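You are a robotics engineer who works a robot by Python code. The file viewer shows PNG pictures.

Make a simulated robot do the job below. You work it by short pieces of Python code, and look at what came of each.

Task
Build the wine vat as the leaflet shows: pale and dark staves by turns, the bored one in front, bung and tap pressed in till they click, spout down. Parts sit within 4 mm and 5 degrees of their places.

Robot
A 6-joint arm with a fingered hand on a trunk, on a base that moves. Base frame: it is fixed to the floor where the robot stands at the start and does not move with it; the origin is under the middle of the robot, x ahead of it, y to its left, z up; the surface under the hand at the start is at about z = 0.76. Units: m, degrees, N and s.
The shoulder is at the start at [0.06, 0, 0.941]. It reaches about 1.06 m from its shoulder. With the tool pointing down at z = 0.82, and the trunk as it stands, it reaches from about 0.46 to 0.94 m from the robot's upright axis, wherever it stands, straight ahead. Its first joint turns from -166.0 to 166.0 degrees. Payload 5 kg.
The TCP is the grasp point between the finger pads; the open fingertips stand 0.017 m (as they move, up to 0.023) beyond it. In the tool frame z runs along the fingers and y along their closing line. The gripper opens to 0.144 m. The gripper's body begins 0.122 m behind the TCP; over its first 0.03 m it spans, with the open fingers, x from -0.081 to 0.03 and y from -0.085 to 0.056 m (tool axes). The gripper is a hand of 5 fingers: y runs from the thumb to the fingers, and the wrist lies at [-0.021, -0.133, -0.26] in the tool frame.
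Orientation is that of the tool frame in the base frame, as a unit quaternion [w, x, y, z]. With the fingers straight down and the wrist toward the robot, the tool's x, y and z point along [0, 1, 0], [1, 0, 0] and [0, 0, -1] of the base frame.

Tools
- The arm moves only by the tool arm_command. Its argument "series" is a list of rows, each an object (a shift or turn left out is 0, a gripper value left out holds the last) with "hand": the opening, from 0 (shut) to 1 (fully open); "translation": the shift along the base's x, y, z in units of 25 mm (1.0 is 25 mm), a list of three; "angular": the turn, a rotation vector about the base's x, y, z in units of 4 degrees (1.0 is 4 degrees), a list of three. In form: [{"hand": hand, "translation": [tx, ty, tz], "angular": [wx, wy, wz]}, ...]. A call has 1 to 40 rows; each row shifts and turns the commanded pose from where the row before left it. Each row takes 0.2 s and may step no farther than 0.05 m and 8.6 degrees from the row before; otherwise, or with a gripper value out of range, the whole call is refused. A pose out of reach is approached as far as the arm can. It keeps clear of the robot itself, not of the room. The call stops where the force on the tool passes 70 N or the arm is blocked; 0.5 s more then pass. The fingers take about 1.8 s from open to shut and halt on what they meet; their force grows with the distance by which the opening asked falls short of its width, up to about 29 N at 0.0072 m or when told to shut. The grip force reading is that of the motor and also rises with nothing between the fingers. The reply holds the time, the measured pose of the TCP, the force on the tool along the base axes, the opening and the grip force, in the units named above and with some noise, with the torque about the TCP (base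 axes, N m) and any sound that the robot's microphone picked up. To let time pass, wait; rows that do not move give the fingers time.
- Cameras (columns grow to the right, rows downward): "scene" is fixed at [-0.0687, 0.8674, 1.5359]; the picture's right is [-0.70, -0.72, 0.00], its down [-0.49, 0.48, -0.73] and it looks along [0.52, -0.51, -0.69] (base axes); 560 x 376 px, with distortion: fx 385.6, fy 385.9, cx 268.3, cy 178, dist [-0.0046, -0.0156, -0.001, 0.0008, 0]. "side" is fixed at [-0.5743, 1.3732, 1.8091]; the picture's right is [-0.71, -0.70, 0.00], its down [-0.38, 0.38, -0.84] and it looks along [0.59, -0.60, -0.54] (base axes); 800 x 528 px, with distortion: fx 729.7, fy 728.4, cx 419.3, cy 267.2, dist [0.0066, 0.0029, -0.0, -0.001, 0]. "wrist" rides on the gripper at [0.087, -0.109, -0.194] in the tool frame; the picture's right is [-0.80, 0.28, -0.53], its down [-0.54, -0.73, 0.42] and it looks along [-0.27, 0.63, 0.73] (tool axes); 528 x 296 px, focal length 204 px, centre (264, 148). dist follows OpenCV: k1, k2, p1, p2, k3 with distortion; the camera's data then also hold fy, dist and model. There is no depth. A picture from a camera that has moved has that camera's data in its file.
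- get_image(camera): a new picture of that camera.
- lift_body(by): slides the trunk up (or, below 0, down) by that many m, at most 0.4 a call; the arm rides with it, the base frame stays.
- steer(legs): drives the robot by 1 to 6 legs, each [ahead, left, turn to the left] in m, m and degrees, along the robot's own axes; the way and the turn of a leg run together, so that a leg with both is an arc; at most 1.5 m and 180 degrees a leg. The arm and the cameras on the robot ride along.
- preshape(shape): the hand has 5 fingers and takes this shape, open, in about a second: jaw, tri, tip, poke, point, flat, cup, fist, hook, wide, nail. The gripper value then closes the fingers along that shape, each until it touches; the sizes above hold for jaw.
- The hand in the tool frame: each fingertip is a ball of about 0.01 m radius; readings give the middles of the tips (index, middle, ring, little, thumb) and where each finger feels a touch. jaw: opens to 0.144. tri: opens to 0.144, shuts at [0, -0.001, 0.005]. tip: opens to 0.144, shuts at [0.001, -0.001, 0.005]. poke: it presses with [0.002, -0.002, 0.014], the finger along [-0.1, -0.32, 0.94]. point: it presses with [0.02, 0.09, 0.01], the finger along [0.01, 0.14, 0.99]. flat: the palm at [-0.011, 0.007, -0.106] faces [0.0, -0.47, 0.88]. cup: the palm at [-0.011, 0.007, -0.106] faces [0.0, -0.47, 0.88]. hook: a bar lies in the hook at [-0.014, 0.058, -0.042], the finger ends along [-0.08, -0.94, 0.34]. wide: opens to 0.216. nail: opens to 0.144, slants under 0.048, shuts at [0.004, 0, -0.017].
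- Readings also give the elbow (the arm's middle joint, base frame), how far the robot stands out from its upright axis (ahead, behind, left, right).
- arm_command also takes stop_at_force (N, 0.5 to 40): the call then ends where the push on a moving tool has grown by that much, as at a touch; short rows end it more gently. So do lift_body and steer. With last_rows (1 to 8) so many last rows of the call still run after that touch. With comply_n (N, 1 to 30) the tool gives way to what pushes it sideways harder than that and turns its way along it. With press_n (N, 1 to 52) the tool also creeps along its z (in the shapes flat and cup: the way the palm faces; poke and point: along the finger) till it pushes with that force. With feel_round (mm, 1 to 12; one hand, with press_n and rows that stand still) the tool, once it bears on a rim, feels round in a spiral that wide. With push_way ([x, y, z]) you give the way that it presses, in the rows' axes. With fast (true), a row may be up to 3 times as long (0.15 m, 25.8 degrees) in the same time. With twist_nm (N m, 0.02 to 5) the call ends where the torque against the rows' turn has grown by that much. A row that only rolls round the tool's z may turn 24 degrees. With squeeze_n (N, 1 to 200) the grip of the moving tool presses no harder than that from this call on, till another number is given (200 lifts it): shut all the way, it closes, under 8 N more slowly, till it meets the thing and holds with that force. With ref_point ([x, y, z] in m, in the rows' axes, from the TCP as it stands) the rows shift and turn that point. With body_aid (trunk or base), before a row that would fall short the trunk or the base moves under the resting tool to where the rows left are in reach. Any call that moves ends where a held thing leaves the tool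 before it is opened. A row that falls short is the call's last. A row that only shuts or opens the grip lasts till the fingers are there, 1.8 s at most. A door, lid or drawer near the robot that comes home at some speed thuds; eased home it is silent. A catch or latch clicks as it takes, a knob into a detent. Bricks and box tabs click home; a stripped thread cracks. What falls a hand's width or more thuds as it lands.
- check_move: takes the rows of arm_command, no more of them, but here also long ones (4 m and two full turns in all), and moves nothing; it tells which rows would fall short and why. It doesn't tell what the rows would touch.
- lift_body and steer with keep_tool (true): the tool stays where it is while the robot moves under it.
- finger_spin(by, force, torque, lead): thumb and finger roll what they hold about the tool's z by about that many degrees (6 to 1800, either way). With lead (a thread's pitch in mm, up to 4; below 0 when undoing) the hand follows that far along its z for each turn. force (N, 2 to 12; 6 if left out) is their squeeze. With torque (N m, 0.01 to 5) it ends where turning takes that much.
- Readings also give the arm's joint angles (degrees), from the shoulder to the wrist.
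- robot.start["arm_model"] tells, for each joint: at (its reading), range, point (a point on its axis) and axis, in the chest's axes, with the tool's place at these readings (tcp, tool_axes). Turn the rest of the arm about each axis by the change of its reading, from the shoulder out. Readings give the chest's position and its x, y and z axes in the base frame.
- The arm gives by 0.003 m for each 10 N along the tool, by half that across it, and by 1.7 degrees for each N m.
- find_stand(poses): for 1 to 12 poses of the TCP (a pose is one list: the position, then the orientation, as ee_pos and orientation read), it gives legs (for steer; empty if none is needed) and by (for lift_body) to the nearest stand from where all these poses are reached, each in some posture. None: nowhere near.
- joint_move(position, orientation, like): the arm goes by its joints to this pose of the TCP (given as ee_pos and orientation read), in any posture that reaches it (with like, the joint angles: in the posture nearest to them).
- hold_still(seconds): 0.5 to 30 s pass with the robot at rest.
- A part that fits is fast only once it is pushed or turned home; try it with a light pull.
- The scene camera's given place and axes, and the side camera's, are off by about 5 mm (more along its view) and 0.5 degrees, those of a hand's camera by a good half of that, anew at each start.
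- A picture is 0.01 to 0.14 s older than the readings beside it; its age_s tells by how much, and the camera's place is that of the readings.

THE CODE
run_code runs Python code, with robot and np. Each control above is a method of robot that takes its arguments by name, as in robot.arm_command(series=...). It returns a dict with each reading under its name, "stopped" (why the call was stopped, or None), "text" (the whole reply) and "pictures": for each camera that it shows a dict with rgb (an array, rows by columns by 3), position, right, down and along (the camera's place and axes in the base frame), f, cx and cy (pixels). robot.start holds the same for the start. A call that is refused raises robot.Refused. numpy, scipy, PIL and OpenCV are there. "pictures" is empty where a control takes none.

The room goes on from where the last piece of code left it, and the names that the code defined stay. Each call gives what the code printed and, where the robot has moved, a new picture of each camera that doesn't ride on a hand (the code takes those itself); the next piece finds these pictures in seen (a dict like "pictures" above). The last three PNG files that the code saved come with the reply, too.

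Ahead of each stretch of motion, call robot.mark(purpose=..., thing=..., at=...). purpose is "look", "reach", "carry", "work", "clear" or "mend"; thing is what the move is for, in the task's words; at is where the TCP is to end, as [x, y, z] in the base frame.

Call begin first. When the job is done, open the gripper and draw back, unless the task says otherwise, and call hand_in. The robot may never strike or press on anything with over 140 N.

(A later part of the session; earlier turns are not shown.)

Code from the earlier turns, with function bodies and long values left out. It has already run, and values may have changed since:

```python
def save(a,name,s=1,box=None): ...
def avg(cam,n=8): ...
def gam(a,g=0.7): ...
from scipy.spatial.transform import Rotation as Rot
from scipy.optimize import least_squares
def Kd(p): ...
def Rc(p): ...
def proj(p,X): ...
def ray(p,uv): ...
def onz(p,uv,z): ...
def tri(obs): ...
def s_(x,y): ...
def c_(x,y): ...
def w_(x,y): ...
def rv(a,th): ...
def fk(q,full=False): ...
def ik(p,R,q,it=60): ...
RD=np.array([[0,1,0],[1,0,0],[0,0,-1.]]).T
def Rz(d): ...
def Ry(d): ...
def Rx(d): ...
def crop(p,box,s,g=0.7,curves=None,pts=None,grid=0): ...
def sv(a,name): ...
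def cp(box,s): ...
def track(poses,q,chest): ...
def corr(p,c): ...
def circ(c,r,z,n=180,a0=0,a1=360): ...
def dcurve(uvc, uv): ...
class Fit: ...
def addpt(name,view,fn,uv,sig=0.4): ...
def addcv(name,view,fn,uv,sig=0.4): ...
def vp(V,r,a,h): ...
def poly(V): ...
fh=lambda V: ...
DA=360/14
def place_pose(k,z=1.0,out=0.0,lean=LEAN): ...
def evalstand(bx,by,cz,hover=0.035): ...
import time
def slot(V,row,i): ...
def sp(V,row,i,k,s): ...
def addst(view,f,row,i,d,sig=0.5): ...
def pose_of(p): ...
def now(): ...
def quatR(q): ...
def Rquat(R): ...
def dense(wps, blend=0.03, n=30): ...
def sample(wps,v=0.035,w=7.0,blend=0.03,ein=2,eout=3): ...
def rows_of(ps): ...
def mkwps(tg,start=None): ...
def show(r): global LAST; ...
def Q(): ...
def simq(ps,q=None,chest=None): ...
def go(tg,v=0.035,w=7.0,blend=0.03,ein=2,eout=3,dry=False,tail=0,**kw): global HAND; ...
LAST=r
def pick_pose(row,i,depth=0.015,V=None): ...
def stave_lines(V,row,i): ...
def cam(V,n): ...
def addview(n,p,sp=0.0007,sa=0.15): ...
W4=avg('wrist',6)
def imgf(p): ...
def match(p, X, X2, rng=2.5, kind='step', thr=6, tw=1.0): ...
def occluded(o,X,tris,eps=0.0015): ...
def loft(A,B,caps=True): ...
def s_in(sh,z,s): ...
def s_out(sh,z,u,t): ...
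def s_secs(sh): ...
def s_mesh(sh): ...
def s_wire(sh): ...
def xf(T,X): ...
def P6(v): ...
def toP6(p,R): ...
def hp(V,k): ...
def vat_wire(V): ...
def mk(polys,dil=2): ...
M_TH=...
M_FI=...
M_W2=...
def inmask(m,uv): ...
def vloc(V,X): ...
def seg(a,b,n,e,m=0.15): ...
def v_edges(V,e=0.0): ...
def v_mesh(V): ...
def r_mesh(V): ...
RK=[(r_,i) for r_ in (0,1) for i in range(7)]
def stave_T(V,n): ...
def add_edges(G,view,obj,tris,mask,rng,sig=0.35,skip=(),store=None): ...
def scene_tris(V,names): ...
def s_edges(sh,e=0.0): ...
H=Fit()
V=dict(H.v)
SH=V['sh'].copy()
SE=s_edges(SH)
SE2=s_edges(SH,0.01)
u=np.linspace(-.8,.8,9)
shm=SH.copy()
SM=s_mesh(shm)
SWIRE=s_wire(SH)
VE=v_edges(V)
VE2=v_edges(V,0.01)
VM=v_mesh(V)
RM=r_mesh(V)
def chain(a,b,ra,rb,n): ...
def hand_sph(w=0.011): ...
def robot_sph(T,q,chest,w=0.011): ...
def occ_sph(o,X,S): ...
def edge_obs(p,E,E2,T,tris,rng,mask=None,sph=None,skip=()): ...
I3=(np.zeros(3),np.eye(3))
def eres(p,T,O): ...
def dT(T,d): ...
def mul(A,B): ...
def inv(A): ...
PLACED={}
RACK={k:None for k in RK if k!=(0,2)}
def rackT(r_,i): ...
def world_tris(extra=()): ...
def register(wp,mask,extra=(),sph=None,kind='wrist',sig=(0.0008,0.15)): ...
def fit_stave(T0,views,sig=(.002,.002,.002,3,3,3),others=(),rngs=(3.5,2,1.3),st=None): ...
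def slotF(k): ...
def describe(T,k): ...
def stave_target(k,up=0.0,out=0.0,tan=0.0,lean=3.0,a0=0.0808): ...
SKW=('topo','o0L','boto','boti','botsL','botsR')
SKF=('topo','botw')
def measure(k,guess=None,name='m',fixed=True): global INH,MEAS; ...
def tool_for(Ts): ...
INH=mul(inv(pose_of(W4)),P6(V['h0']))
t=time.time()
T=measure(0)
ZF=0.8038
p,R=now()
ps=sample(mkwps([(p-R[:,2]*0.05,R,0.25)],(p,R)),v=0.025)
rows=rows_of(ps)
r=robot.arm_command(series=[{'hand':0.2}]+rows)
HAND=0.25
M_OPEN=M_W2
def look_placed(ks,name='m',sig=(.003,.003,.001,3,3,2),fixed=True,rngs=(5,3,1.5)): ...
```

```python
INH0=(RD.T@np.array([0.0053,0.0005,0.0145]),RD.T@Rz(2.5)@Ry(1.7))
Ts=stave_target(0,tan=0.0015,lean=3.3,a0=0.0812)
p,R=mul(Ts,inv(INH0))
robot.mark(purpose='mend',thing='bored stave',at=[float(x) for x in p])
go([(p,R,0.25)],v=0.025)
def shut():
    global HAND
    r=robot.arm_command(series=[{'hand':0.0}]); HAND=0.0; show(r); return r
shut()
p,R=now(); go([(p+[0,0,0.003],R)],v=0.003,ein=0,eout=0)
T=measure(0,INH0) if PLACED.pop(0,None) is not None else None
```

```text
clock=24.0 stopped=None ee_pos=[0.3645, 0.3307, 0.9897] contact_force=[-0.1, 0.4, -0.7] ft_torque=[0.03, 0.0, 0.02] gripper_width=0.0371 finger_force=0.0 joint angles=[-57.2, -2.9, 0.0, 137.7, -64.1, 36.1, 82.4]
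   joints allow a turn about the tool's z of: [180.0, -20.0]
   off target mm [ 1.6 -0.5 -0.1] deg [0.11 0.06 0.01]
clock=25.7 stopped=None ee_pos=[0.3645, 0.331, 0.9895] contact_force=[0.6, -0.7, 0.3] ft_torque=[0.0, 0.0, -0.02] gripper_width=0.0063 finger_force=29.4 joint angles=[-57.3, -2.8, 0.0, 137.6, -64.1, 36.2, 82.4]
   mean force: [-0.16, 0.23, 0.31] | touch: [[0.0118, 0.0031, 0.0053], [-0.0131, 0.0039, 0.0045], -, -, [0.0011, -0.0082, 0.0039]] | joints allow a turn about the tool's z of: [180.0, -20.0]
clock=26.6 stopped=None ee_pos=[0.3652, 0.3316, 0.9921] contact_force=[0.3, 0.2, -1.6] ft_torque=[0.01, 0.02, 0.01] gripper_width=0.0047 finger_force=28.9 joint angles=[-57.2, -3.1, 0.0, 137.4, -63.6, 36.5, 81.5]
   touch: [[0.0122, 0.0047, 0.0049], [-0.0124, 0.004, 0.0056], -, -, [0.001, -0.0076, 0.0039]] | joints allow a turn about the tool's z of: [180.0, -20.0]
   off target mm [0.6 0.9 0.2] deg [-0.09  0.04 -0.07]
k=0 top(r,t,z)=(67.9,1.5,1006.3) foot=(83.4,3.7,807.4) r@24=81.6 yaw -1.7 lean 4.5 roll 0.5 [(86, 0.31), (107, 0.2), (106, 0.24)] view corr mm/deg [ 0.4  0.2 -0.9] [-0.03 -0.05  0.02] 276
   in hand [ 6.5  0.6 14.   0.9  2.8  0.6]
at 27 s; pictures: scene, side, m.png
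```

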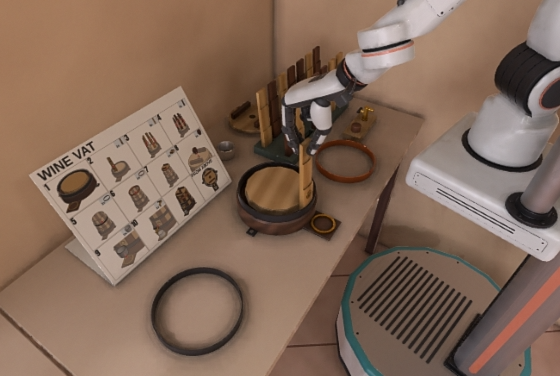

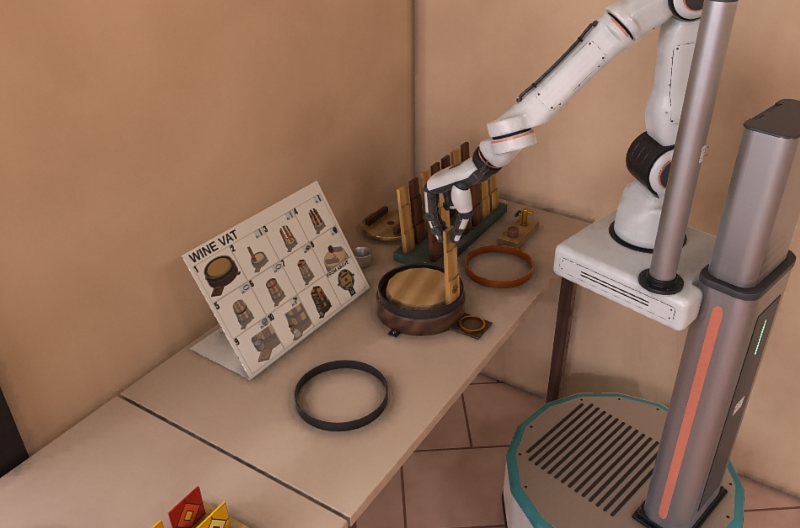

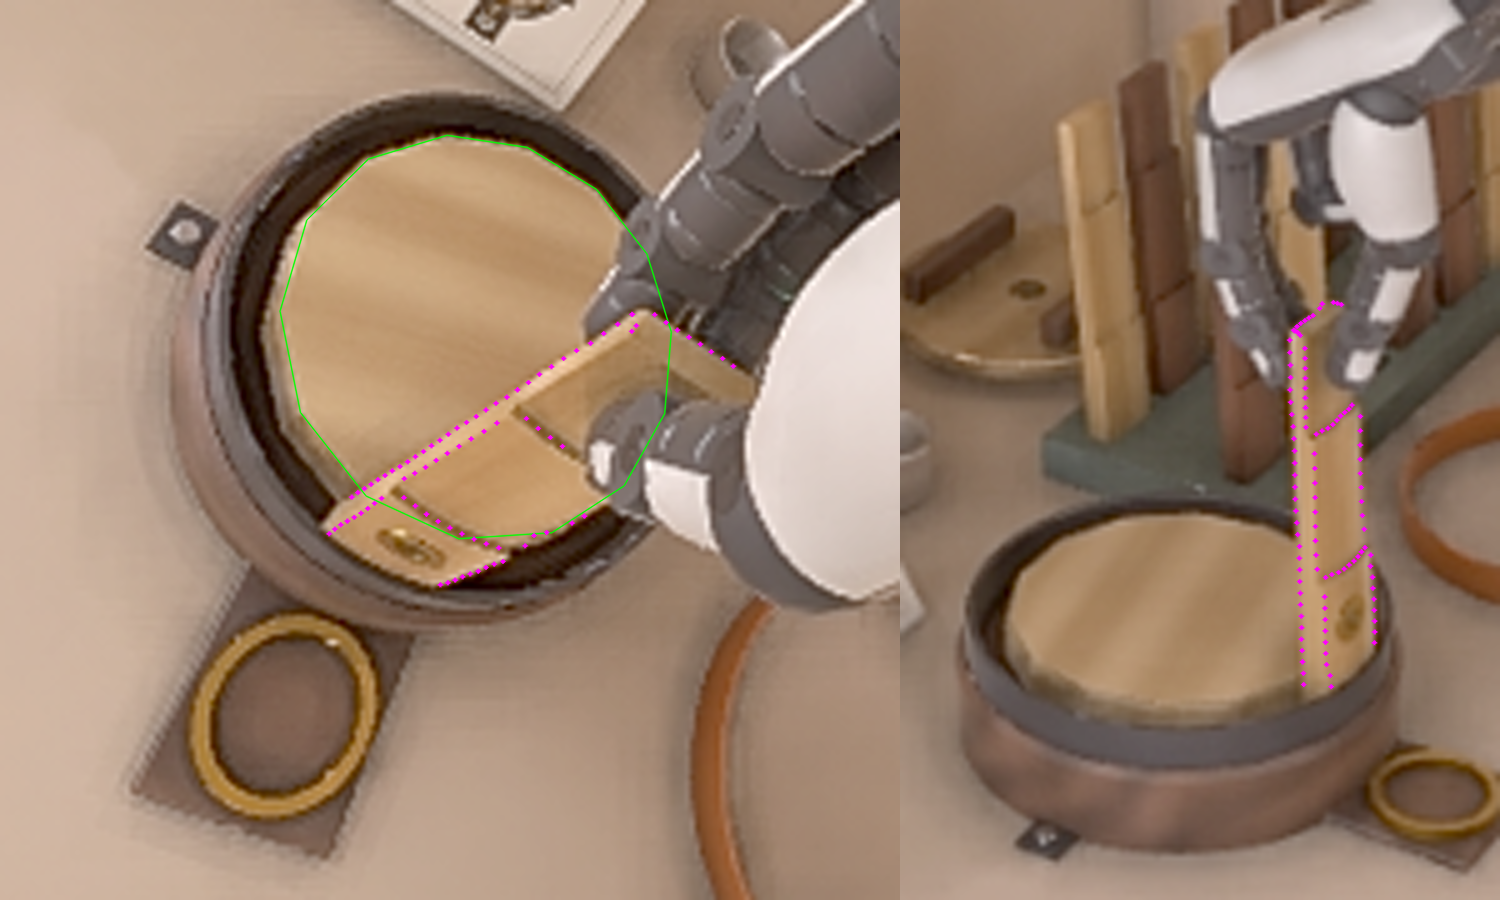

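```python
go([tool_for(stave_target(0,up=0.002,lean=2.8,a0=0.0798))],v=0.003,w=1,ein=0,eout=0,tail=2)
T=measure(0)
```

```text
clock=27.8 stopped=None ee_pos=[0.3629, 0.3301, 0.9903] contact_force=[-0.2, 0.8, -0.3] ft_torque=[0.01, 0.0, -0.03] gripper_width=0.005 finger_force=29.1 joint angles=[-57.9, -3.8, 0.0, 139.0, -67.3, 35.5, 84.3]
   mean force: [-0.3, 0.18, -0.94] | touch: [[0.0125, 0.0034, 0.0053], [-0.0129, 0.0037, 0.004], -, -, [0.0007, -0.0069, 0.0037]] | joints allow a turn about the tool's z of: [180.0, -20.0]
   off target mm [-0.9  0.6  0.1] deg [0.04 0.21 0.18]
k=0 top(r,t,z)=(72.0,0.8,1004.5) foot=(82.5,0.1,805.2) r@24=81.3 yaw -0.2 lean 3.0 roll -0.2 [(86, 0.34), (109, 0.23), (105, 0.22)] view corr mm/deg [ 0.   0.3 -0.2] [0.03 0.02 0.08] 280
   in hand [ 6.4  0.5 14.2  0.4  2.8  0.3]
at 28 s; pictures: scene, side, m.png
```

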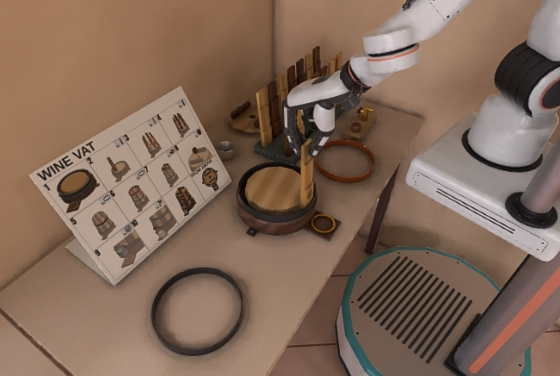

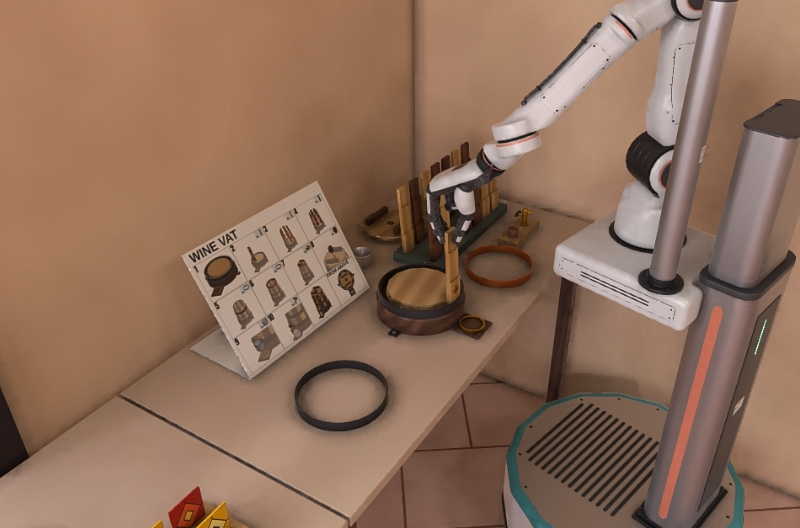

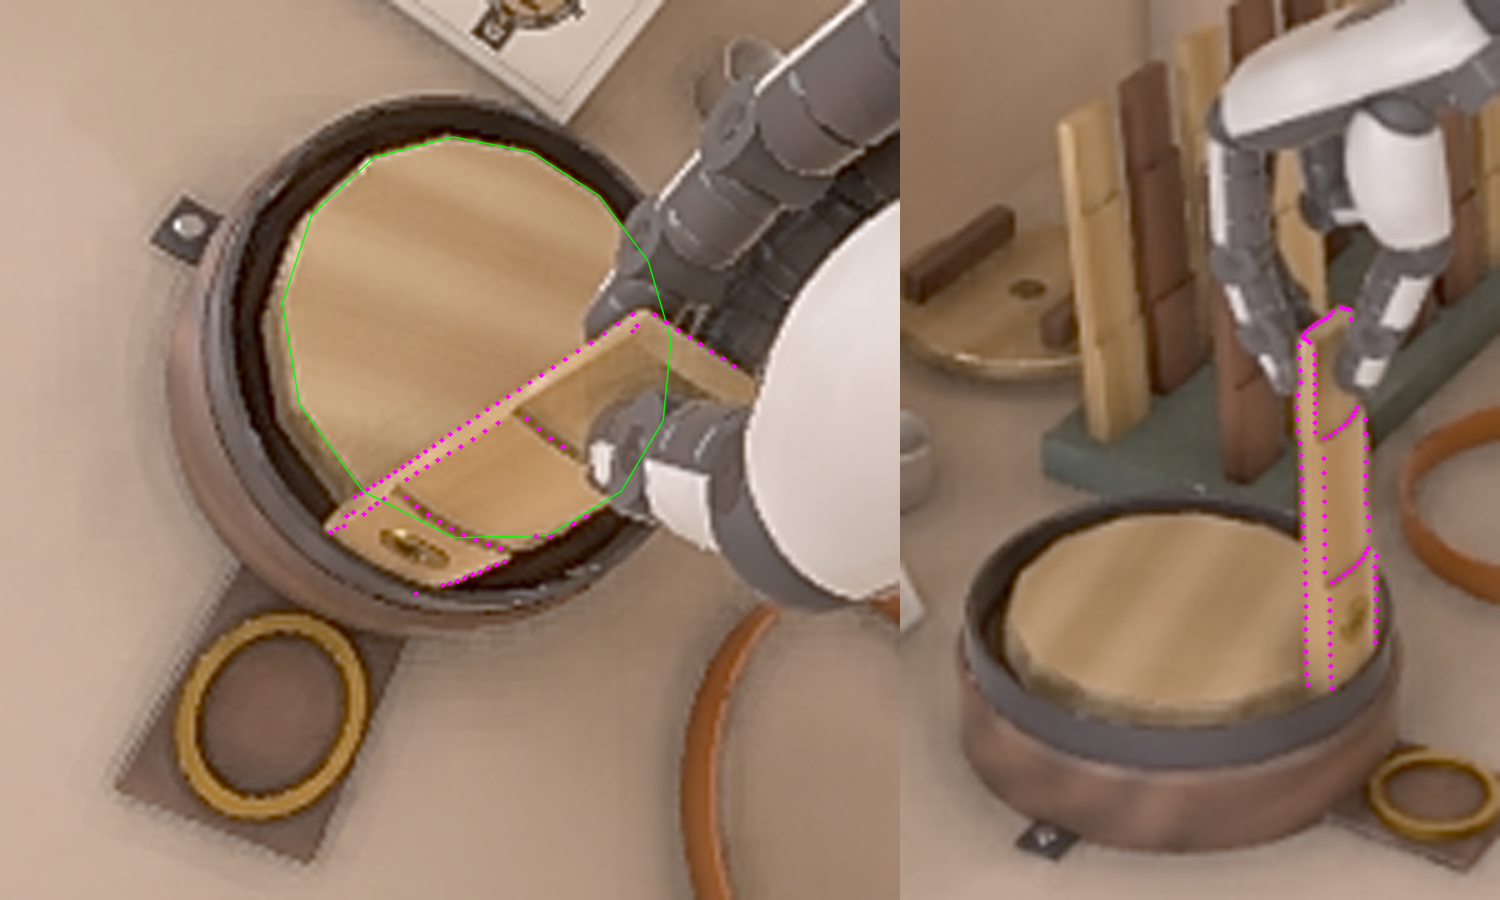

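```python
go([tool_for(stave_target(0,up=0.001,lean=2.3,a0=0.0790)),tool_for(stave_target(0,up=-0.003,lean=2.3,a0=0.0790))],v=0.002,w=0.5,ein=0,eout=0,blend=0,stop_at_force=3)
T=measure(0)
def release(thing,up=0.05,hand=0.25):
    global HAND
    p,R=now()
    robot.mark(purpose='clear',thing=thing,at=[float(x) for x in p-R[:,2]*up])
    rows=rows_of(sample([(p,R,hand),(p-R[:,2]*up,R,hand)],v=0.025))
    r=robot.arm_command(series=[{'hand':hand*0.8}]+rows); HAND=hand; show(r)
release('bored stave'); PLACED[0]=T; look_placed([0])
```

```text
clock=29.5 stopped=stopped in row 4: the force on the tool changed by as much as was asked; the commanded pose now lies on the row's line, as far along as the tool got ee_pos=[0.3624, 0.3276, 0.9896] contact_force=[-0.1, 0.2, -0.8] ft_torque=[0.0, 0.03, 0.02] gripper_width=0.0047 finger_force=29.1 joint angles=[-58.0, -4.1, 0.0, 139.8, -69.4, 35.3, 86.7]
   touch: [[0.0124, 0.0044, 0.0048], [-0.0145, 0.0042, 0.0046], -, -, [0.0, -0.0069, 0.0042]] | joints allow a turn about the tool's z of: [180.0, -20.0] | stopped in row 4: the force on the tool changed by as much as was asked; the commanded pose now lies on the row's line, as far along as the tool got
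   off target mm [-1.4 -0.5  3.2] deg [-0.03 -0.02 -0.15]
k=0 top(r,t,z)=(72.0,-1.3,1003.4) foot=(82.6,-1.2,804.2) r@24=81.4 yaw -0.2 lean 3.0 roll 0.0 [(87, 0.36), (109, 0.24), (108, 0.29)] view corr mm/deg [1.1 0.1 0.7] [ 0.01 -0.03  0.09] 280
   in hand [ 6.7  0.5 14.1  0.3  3.6  0.4]
clock=32.1 stopped=None ee_pos=[0.3628, 0.3301, 1.0384] contact_force=[-0.2, -0.4, -0.3] ft_torque=[-0.03, 0.01, 0.0] gripper_width=0.0347 finger_force=0.0 joint angles=[-58.3, -9.7, 0.0, 137.0, -60.4, 41.2, 72.6]
   joints allow a turn about the tool's z of: [180.0, -20.0]
k=0 top(r,t,z)=(66.8,-1.3,1002.6) foot=(82.5,-1.6,803.7) r@24=80.6 yaw 0.4 lean 4.5 roll -0.1 [(95, 0.3), (114, 0.18), (116, 0.22)]
at 32 s; pictures: scene, side, m.png
```

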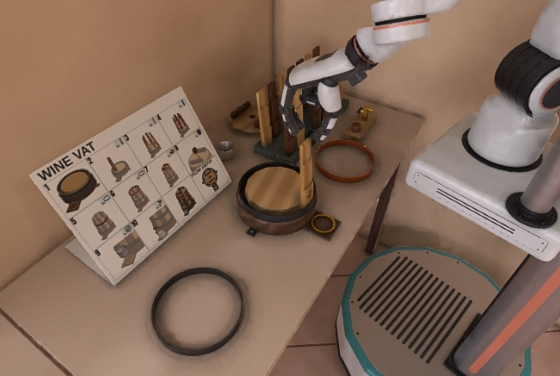

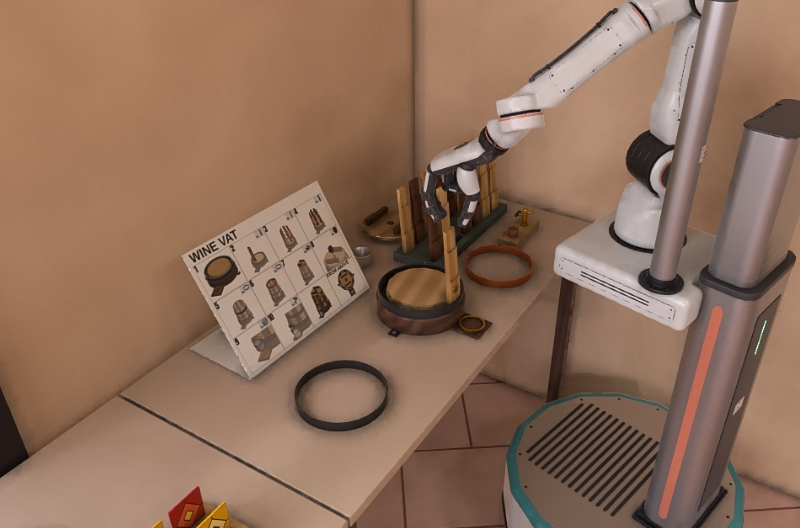

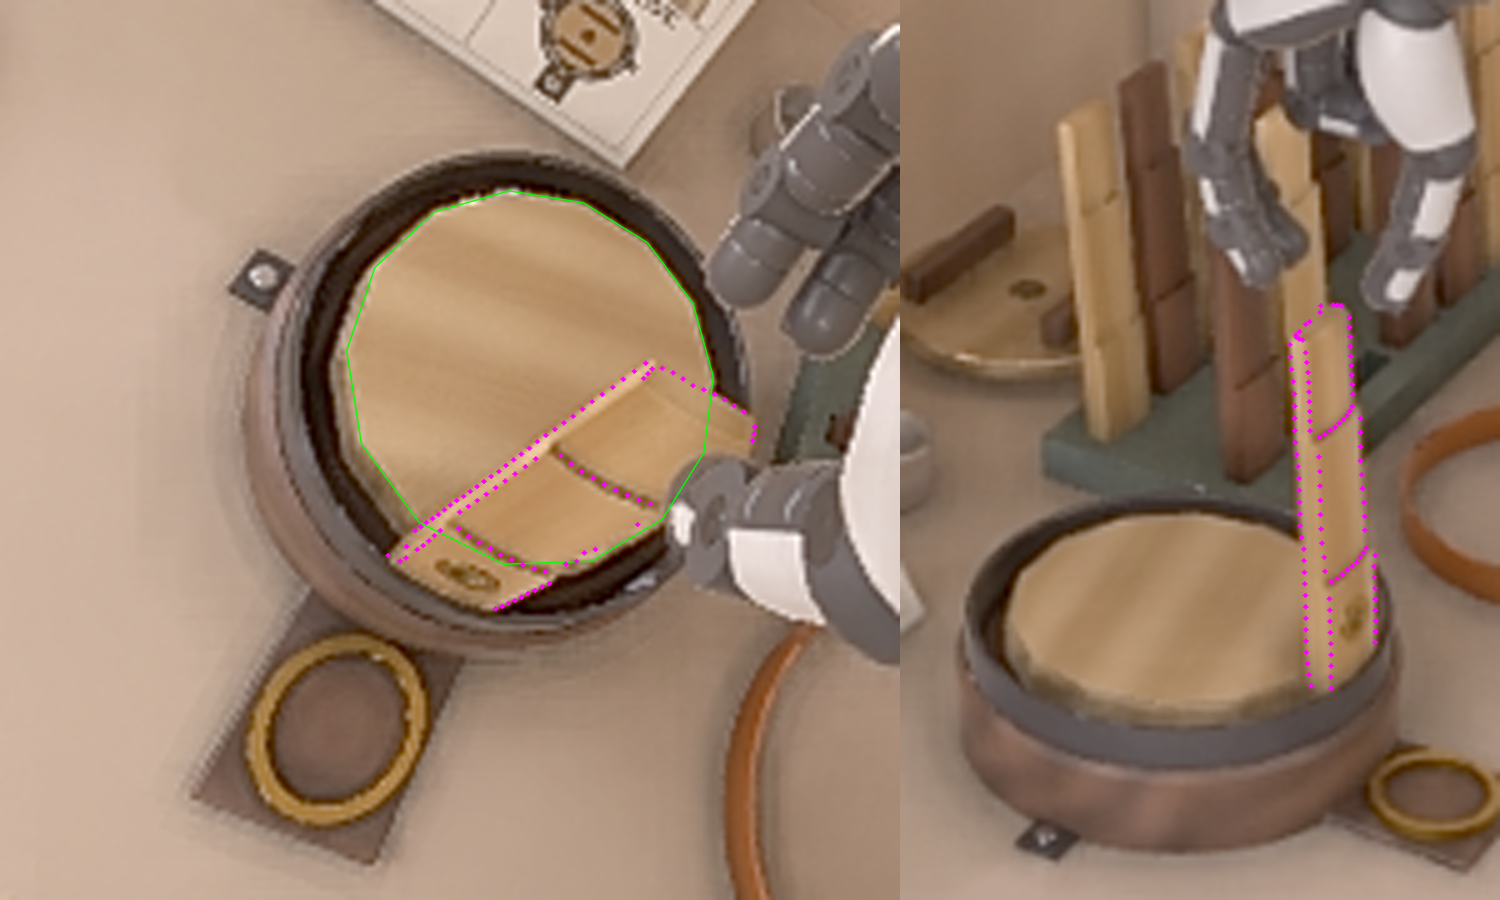

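```python
l5=cp((170,170),5); l52=cp((20,75),5)
LS=[l5(57,428),l5(735,52),l5(998,590),l5(400,1050)]; LC=[l52(43,498),l52(803,52),l52(1060,533),l52(472,1058)]
def leafpts(x):
    R=Rz(x[3])@Ry(x[4]); o=np.array(x[:3]); return np.array([o+R@[0,x[5],x[6]],o+R@[0,0,x[6]],o,o+R@[0,x[5],0]])
r_=least_squares(lambda x:np.concatenate([(proj(cam(V,'S0'),leafpts(x))-LS).ravel(),(proj(cam(V,'C0'),leafpts(x))-LC).ravel(),(x[:3]-V['leafcorner'])*1000]),[.59,.378,.765,12,35,.42,.3])
LF=r_.x; print(LF,np.abs(r_.fun).max()); print(leafpts(LF))
def sdbox(X,T,lo,hi):
    L=(X-T[0])@T[1]; c=(np.array(lo)+hi)/2; h=(np.array(hi)-lo)/2; q=np.abs(L-c)-h
    return np.linalg.norm(np.maximum(q,0),axis=1)+np.minimum(q.max(1),0)
def sdcyl(X,c,r,z0,z1):
    q=np.stack([np.linalg.norm(X[:,:2]-np.array(c[:2]),axis=1)-r,np.abs(X[:,2]-(z0+z1)/2)-(z1-z0)/2],1)
    return np.linalg.norm(np.maximum(q,0),axis=1)+np.minimum(q.max(1),0)
def sdstave(X,T):
    return np.minimum(np.minimum(sdbox(X,T,[-.011,-.0185,-.05],[0,.0185,0]),sdbox(X,T,[-.014,-.02,-.124],[0,.02,-.05])),sdbox(X,T,[-.017,-.0215,-.2],[0,.0215,-.124]))
EXTRA={}
def obstacles(X,skip=()):
    D={'leaf':sdbox(X,(LF[:3],Rz(LF[3])@Ry(LF[4])),[-.002,0,0],[.005,LF[5],LF[6]]),'vat':sdcyl(X,V['vat'],.103,.75,.8265),'table':X[:,2]-.7594,
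       'rack':sdbox(X,(rackT(0,0)[0]*[1,1,0],Rz(12.62)),[-.05,-.373,.75],[.087,.04,.7845])}
    for k,T in PLACED.items(): D['p%d'%k]=sdstave(X,T)
    for k in RACK: D['r%d%d'%k]=sdstave(X,rackT(*k))
    for k,f in EXTRA.items(): D[k]=f(X)
    return {k:v for k,v in D.items() if k not in skip}
zz=np.linspace(0,-0.1995,11)
SPTS=np.vstack([s_in(SH,zz,1),s_in(SH,zz,-1),s_in(SH,zz,0)]+[s_out(SH,z,np.array([-1,0,1]),SH[3] if z>-.05 else SH[4] if z>-.124 else SH[5]) for z in zz])
def clearance(ps,inh=None,held=None,skip=(),verbose=True):
    q=Q();chest=np.array(LAST['chest position']);o=track([(a[0],a[1]) for a in ps],q,chest);out=[]
    for a,oo in zip(ps,o):
        S=robot_sph(a,oo[0],chest,max(0.011,a[2]*0.144));D=obstacles(S[:,:3],skip);m=min((float((v-S[:,3]).min()),k) for k,v in D.items())
        s='%s:%d'%(m[1],m[0]*1000)
        if inh is not None:
            D=obstacles(xf(mul(a,inh),SPTS if held is None else held),skip);m=min((float(v.min()),k) for k,v in D.items());s+='/%s:%d'%(m[1],m[0]*1000)
        out.append(s)
    print(' '.join(out))
INH0=(RD.T@np.array([0.0058,0.0,0.0145]),RD.T@Rz(1.5)@Ry(2.0))
def pickT(key,inh=None): return mul(rackT(*key),inv(inh or INH0))
def stT(x,y,z,yaw,lean=4): return np.array([x,y,z]),Rz(yaw)@Ry(lean)
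def polar(ang,r,z,yaw,lean=4): return stT(V['vat'][0]+r*np.cos(np.radians(ang)),V['vat'][1]+r*np.sin(np.radians(ang)),z,yaw,lean)
def rk(key,dx,dy,z,yaw=12.62,lean=5):
    p=rackT(*key)[0]+Rz(12.62)@[dx,dy,0]; return stT(p[0],p[1],z,yaw,lean)
def tl(Ts,inh=None): return mul(Ts,inv(inh or INH0))
def reach_wps(key,inh=None,via=()):
    p,R=pickT(key,inh); return list(via)+[(p-R[:,2]*0.075,R,0.28),(p,R,0.25)]
ps=go(reach_wps((0,1)),dry=True,blend=0.03); clearance(ps)
```

```text
[ 0.5897  0.3783  0.7642 10.876  29.7221  0.4209  0.3007] 0.5354938582883051
[[0.6567 0.8199 1.0253]
 [0.7361 0.4065 1.0253]
 [0.5897 0.3783 0.7642]
 [0.5103 0.7917 0.7642]]
n=13 err=0.0000 minsv=0.019 margin=10 maxstep=11 end=[-12.  12. 127.  -6.   9.   2.]
p0:24 p0:25 p0:19 p0:33 p0:59 r00:82 r00:60 r00:49 r00:45 r01:45 r01:27 r01:11 r01:9 r01:9
at 32 s; pictures: none, as the robot has not moved
```

```python
for cz in (1.16,1.10,1.04):
    row=[]
    for key in RACK:
        p,R=pickT(key); o=track([(p+[0,0,.08],R),(p+[0,0,.04],R),(p,R)],np.array([-4,10,121,10,21,-27.]),np.array([0,0,cz]))[-1]
        row.append('%d%d:q5=%d,q4=%d'%(key+(o[0][4],o[0][3])))
    print(cz,' '.join(row))
def plan_carry(key,k,via,hover=0.034,start=None):
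    T=start or pickT(key)
    return [(T[0]-T[1][:,2]*0.042,T[1])]+[tl(x) for x in via]+[tl(stave_target(k,up=hover,lean=3.8,a0=0.0815))]
def simcarry(key,k,via,blend,hover=0.034,inh=None):
    global LAST
    T=pickT(key); keep=dict(RACK); RACK.pop(key)
    q=track([(T[0]+[0,0,.06],T[1]),T],np.array([-4,10,121,10,21,-27.]),np.array(LAST['chest position']))[-1][0]
    L0=LAST; LAST=dict(LAST); LAST['joint angles']=list(np.insert(q,2,0))
    ps=sample([(a[0],a[1],0.0) for a in [T]+plan_carry(key,k,via,hover)],blend=blend,ein=3)
    print(simq(ps)); clearance(ps,INH0); LAST=L0; RACK.clear(); RACK.update(keep)
via=[rk((0,1),-0.06,0.0,1.05,0),polar(-60,0.05,1.052,-70),polar(39,0.05,1.05,-141)]
simcarry((0,1),-6,via,[0.015,0.04,0.05,0.02])
```

```text
1.16 00:q5=10,q4=-33 01:q5=8,q4=-6 03:q5=13,q4=36 04:q5=18,q4=41 05:q5=23,q4=41 06:q5=28,q4=39 10:q5=15,q4=-22 11:q5=14,q4=-6 12:q5=15,q4=8 13:q5=17,q4=20 14:q5=21,q4=26 15:q5=25,q4=28 16:q5=30,q4=28
1.1 00:q5=20,q4=-21 01:q5=19,q4=-6 03:q5=22,q4=18 04:q5=25,q4=24 05:q5=30,q4=27 06:q5=34,q4=28 10:q5=24,q4=-17 11:q5=23,q4=-7 12:q5=23,q4=2 13:q5=25,q4=10 14:q5=28,q4=15 15:q5=32,q4=19 16:q5=36,q4=20
1.04 00:q5=30,q4=-18 01:q5=29,q4=-8 03:q5=31,q4=8 04:q5=34,q4=14 05:q5=38,q4=18 06:q5=42,q4=19 10:q5=33,q4=-17 11:q5=32,q4=-9 12:q5=32,q4=-2 13:q5=34,q4=4 14:q5=37,q4=8 15:q5=40,q4=11 16:q5=44,q4=13
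n=27 err=0.0000 minsv=0.019 margin=15 maxstep=18 end=[-43.  53.  49. -56. 147. 127.]
r00:15/rack:-17 r00:15/rack:-9 r00:16/rack:7 r00:27/r00:14 r00:45/r00:25 r00:58/r00:37 r00:63/r00:42 r00:65/r00:42 r00:66/r00:42 r00:67/vat:34 r00:73/vat:26 r00:82/vat:25 p0:90/vat:25 p0:82/vat:26 p0:79/vat:26 p0:78/vat:26 p0:75/vat:26 p0:72/vat:25 p0:71/vat:25 p0:72/vat:25 p0:75/vat:25 p0:77/vat:25 p0:79/vat:25 p0:82/vat:24 p0:84/vat:23 p0:87/vat:21 p0:92/vat:16 p0:95/vat:11
at 32 s; pictures: none, as the robot has not moved
```

```python
def fetch(key,thing,inh=None,via=(),blend=0.03):
    T=pickT(key,inh)
    robot.mark(purpose='reach',thing=thing,at=[float(x) for x in T[0]])
    r=go(reach_wps(key,inh,via),blend=blend)
    if r['stopped']: raise RuntimeError('stopped')
    r=shut()
    if not (0.003<r['gripper_width']<0.012 and r['finger_force']>20): raise RuntimeError('no grip')
    RACK.pop(key)
def carry(key,k,via,blend,thing,last=None,inh=None,w=7.0):
    p,R=now(); end=tl(last if last is not None else stave_target(k,up=0.034,lean=3.8,a0=0.0815),inh)
    robot.mark(purpose='carry',thing=thing,at=[float(x) for x in tl(stave_target(k),inh)[0]])
    up=rackT(*key)[1][:,2]
    r=go([(p+up*0.042,R)]+[tl(x,inh) for x in via]+[end],blend=blend,ein=3,w=w)
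    if r['stopped']: raise RuntimeError('stopped')
    return measure(k,inh or INH0)
fetch((0,1),'pale stave')
T=carry((0,1),-6,via,[0.015,0.04,0.05,0.02],'pale stave')
```

```text
clock=35.7 stopped=None ee_pos=[0.5767, 0.1277, 0.9514] contact_force=[-1.5, -0.4, -0.4] ft_torque=[0.02, -0.02, -0.02] gripper_width=0.0365 finger_force=0.1 joint angles=[-11.6, 11.5, 0.0, 126.8, -4.0, 8.6, 0.0]
   joints allow a turn about the tool's z of: [0.0, 0.0]
   off target mm [-0.3 -1.1  0.5] deg [ 0.05 -0.1   0.26]
clock=37.2 stopped=None ee_pos=[0.5769, 0.1277, 0.9516] contact_force=[0.2, -1.0, 0.3] ft_torque=[-0.02, 0.0, 0.0] gripper_width=0.0037 finger_force=29.2 joint angles=[-11.6, 11.5, 0.0, 126.8, -4.0, 8.7, -0.1]
   mean force: [0.09, -0.06, 0.41] | touch: [[0.0125, 0.002, 0.0056], [-0.0113, 0.0018, 0.0059], -, -, [0.0, -0.0079, 0.0059]] | joints allow a turn about the tool's z of: [0.0, 0.0]
clock=43.2 stopped=None ee_pos=[0.4984, 0.3937, 1.0206] contact_force=[0.1, 0.2, -0.3] ft_torque=[-0.06, 0.0, 0.0] gripper_width=0.0021 finger_force=28.8 joint angles=[-42.7, 53.2, 0.0, 49.8, -56.0, 147.2, 126.5]
   touch: [[0.0123, 0.0041, 0.0044], [-0.0098, 0.0031, 0.0056], -, -, [0.0009, -0.007, 0.0051]] | joints allow a turn about the tool's z of: [40.0, -170.0]
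   off target mm [ 1.5 -0.4 -3.1] deg [-0.32  0.21 -0.13]
k=-6 top(r,t,z)=(71.8,4.4,1035.1) foot=(87.2,6.5,836.2) r@24=85.4 yaw -3.0 lean 4.5 roll 0.4 [(95, 0.29), (114, 0.33), (104, 0.27)] view corr mm/deg [ 0.1 -0.1 -1.5] [-0.14 -0.03 -0.01] 337
   in hand [ 5.1  2.6 14.3 -1.4  3.2  0.3]
at 43 s; pictures: scene, side, m.png
```

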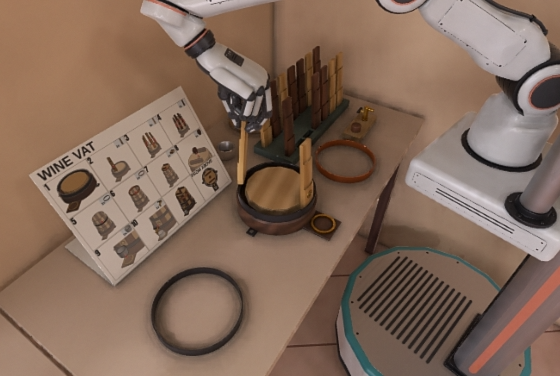

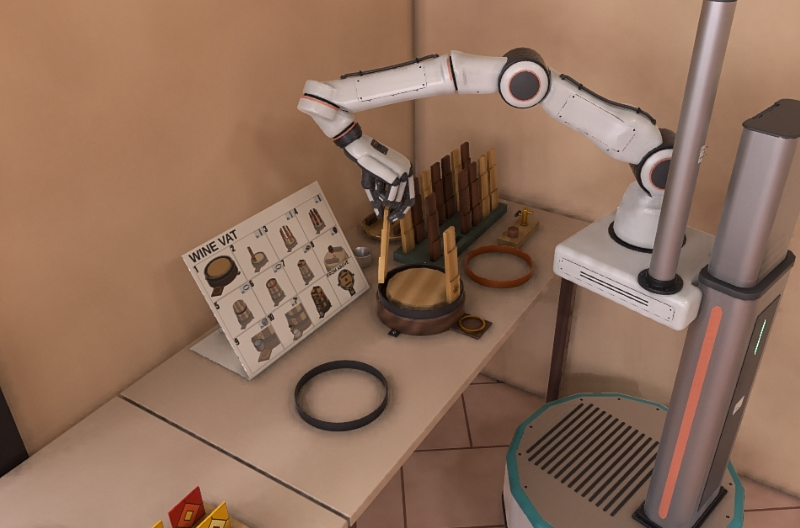

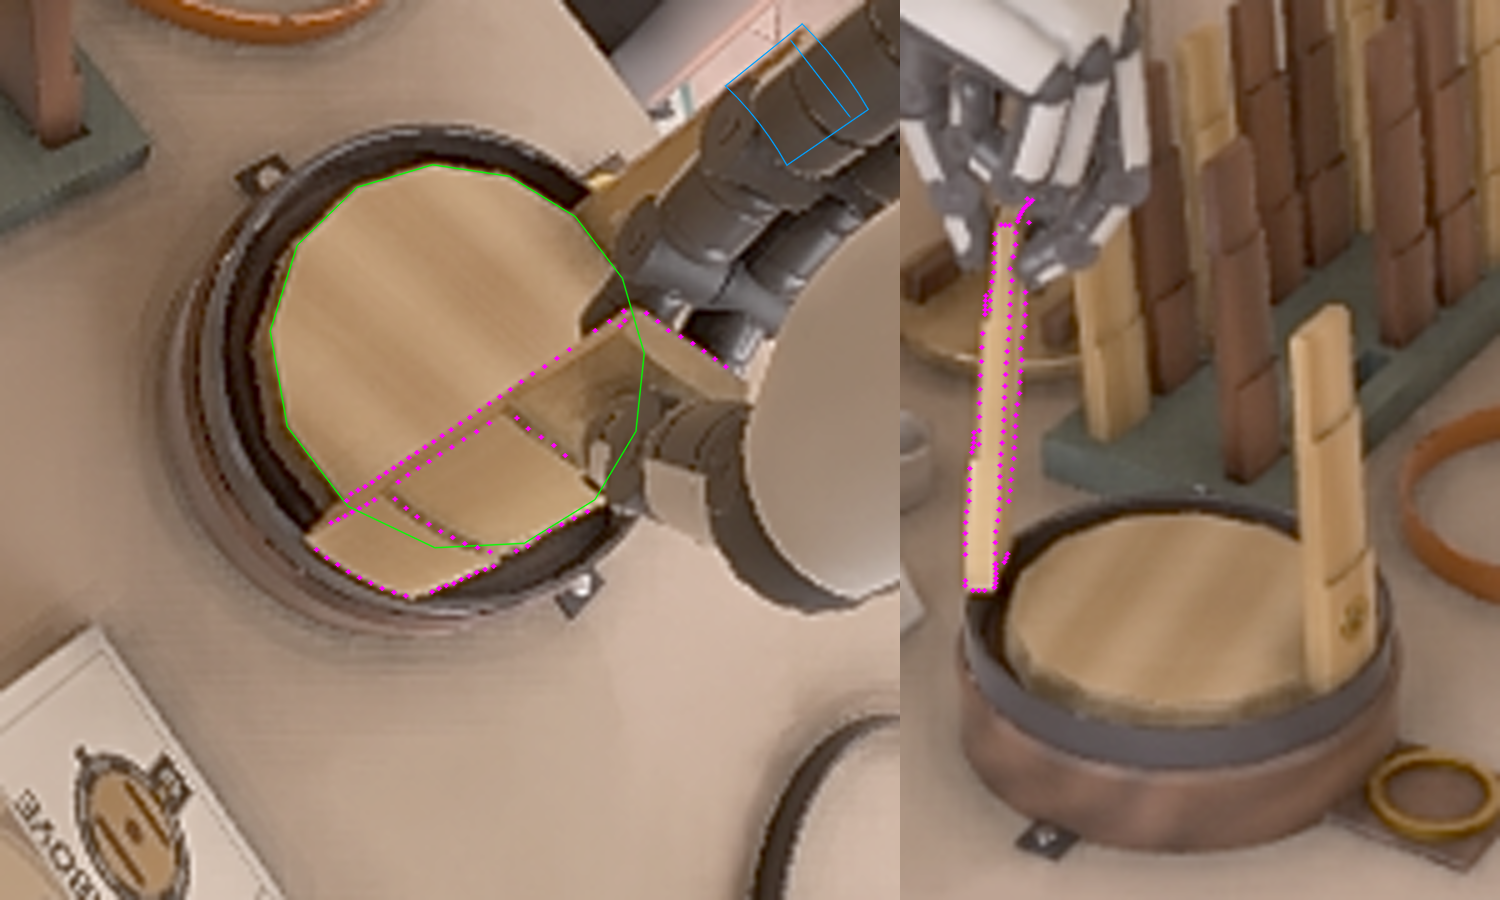

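```python
def tgt(k,up=0,tan=0,out=0,lean=4.3): return stave_target(k,up=up,tan=tan,out=out,lean=lean,a0=(0.0827-0.0235*np.tan(np.radians(lean))))
def lower(k,tan=0,lean=4.3,up=0.003,force=4):
    r=go([tool_for(tgt(k,0.027,tan,-0.0003,lean)),tool_for(tgt(k,up,tan,0,lean))],v=0.005,w=1.5,ein=0,eout=1,blend=0.002,stop_at_force=force)
    return measure(k)
T=lower(-6)
```

```text
clock=45.3 stopped=None ee_pos=[0.4919, 0.3971, 0.9924] contact_force=[-0.4, -1.0, -1.2] ft_torque=[-0.03, 0.01, -0.03] gripper_width=0.0021 finger_force=28.8 joint angles=[-43.5, 53.7, 0.0, 52.9, -51.3, 140.2, 129.6]
   touch: [[0.0128, 0.0032, 0.0046], [-0.0095, 0.003, 0.0058], -, -, [0.0011, -0.008, 0.0042]] | joints allow a turn about the tool's z of: [40.0, -170.0]
   off target mm [0.1 2.2 1.4] deg [ 0.18  0.1  -0.18]
k=-6 top(r,t,z)=(68.9,-2.1,1006.3) foot=(82.9,-2.0,807.3) r@24=81.3 yaw -0.5 lean 4.0 roll -0.0 [(88, 0.38), (104, 0.36), (101, 0.29)] view corr mm/deg [-0.2  0.  -0.6] [-0.15 -0.05 -0.05] 332
   in hand [ 4.9  2.3 14.2 -1.7  2.9  0.5]
at 45 s; pictures: scene, side, m.png
```

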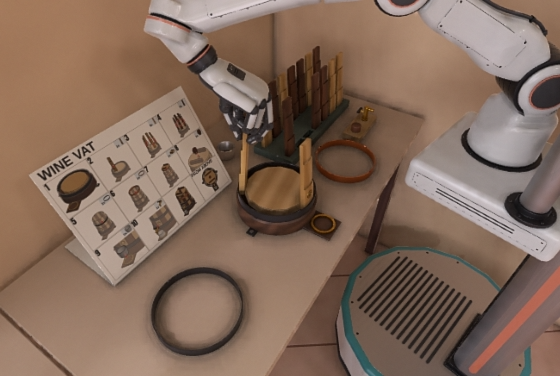

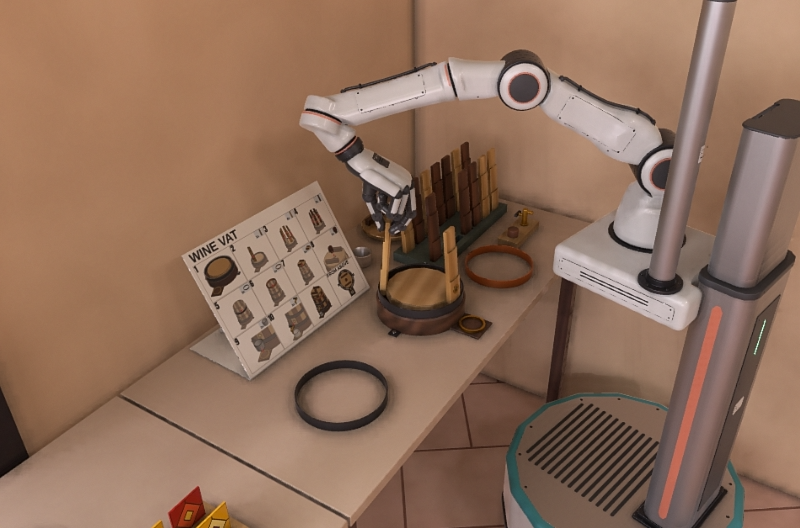

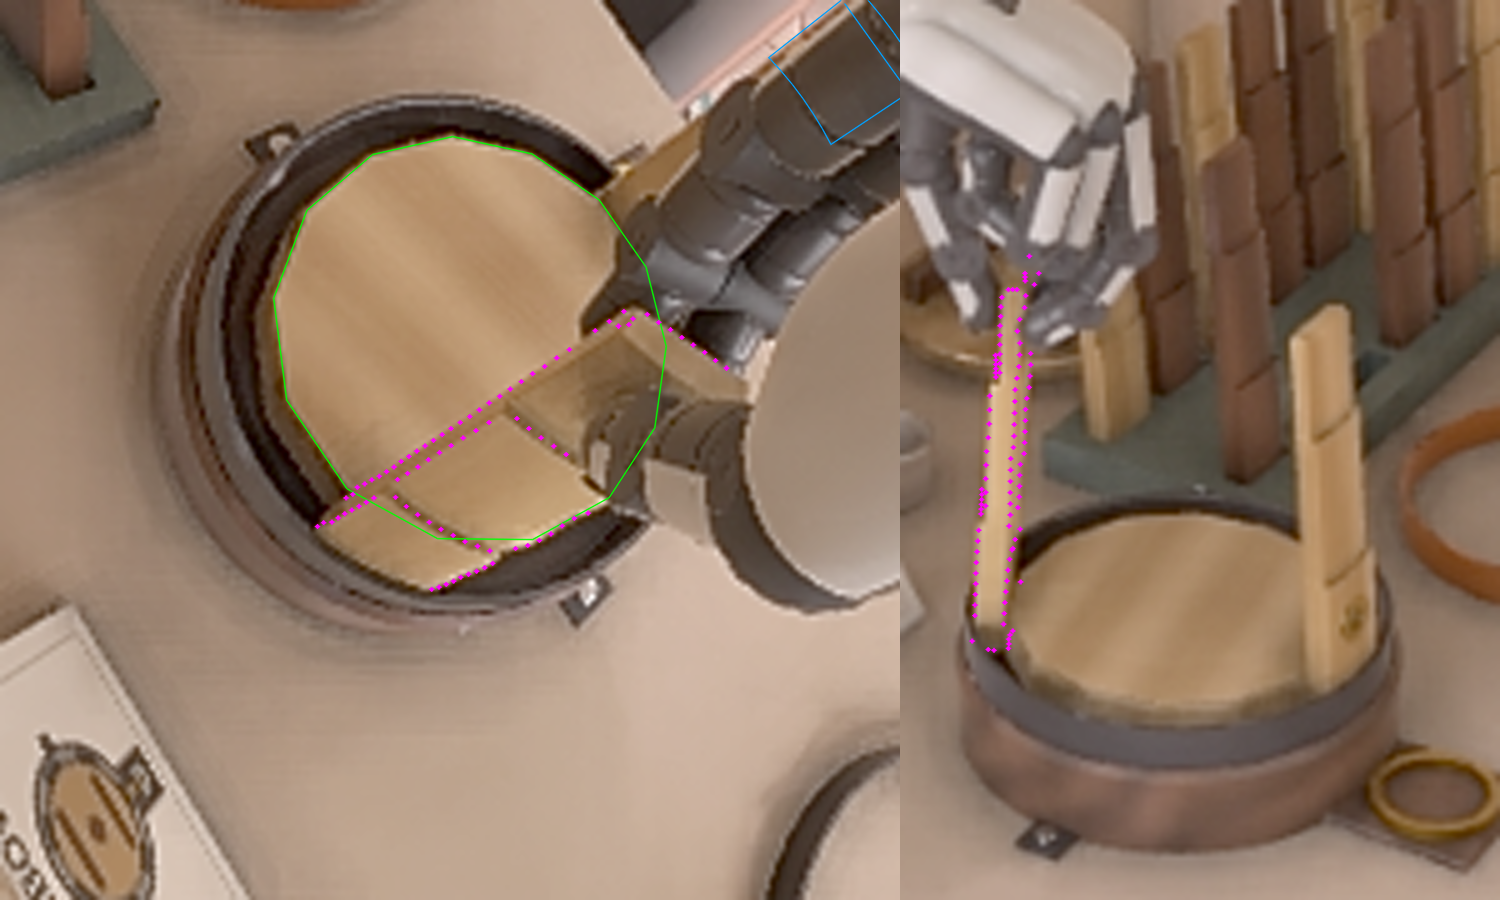

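```python
TAN=-0.0012
def setdown(k,tan=None,lean=4.3,force=3):
    tan=TAN if tan is None else tan
    r=go([tool_for(tgt(k,0.0015,tan,0,lean)),tool_for(tgt(k,-0.004,tan,0,lean))],v=0.003,w=1,ein=0,eout=0,blend=0,stop_at_force=force)
    return measure(k)
T=setdown(-6)
release('pale stave'); PLACED[-6]=T; look_placed([-6])
```

```text
clock=46.4 stopped=stopped in row 3: the force on the tool changed by as much as was asked; the commanded pose now lies on the row's line, as far along as the tool got ee_pos=[0.4921, 0.3948, 0.9902] contact_force=[0.4, -0.3, -0.4] ft_torque=[-0.02, 0.03, -0.03] gripper_width=0.0021 finger_force=29.1 joint angles=[-43.5, 53.1, 0.0, 54.2, -50.1, 138.0, 130.6]
   touch: [[0.0133, 0.004, 0.0053], [-0.0102, 0.0024, 0.0058], -, -, [0.0007, -0.0076, 0.0045]] | joints allow a turn about the tool's z of: [40.0, -170.0] | stopped in row 3: the force on the tool changed by as much as was asked; the commanded pose now lies on the row's line, as far along as the tool got
   off target mm [-0.5  0.4  5.7] deg [ 0.06  0.07 -0.  ]
k=-6 top(r,t,z)=(68.0,-0.8,1003.7) foot=(83.4,-0.9,804.7) r@24=81.6 yaw 0.5 lean 4.4 roll 0.0 [(87, 0.26), (109, 0.44), (101, 0.29)] view corr mm/deg [-1.2 -0.2 -0.6] [-0.06  0.02  0.  ] 303
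   in hand [ 5.1  2.3 14.1 -1.2  2.9  0.6]
clock=49.3 stopped=None ee_pos=[0.4909, 0.3946, 1.0388] contact_force=[0.0, -0.2, -0.3] ft_torque=[0.03, -0.01, -0.01] gripper_width=0.0347 finger_force=0.1 joint angles=[-43.5, 50.7, 0.0, 51.4, -58.3, 148.8, 122.5]
   joints allow a turn about the tool's z of: [40.0, -170.0]
k=-6 top(r,t,z)=(67.7,-1.0,1003.7) foot=(83.0,-1.0,804.8) r@24=81.2 yaw -0.6 lean 4.4 roll -0.0 [(97, 0.33), (113, 0.44), (111, 0.3)]
at 49 s; pictures: scene, side, m.png
```

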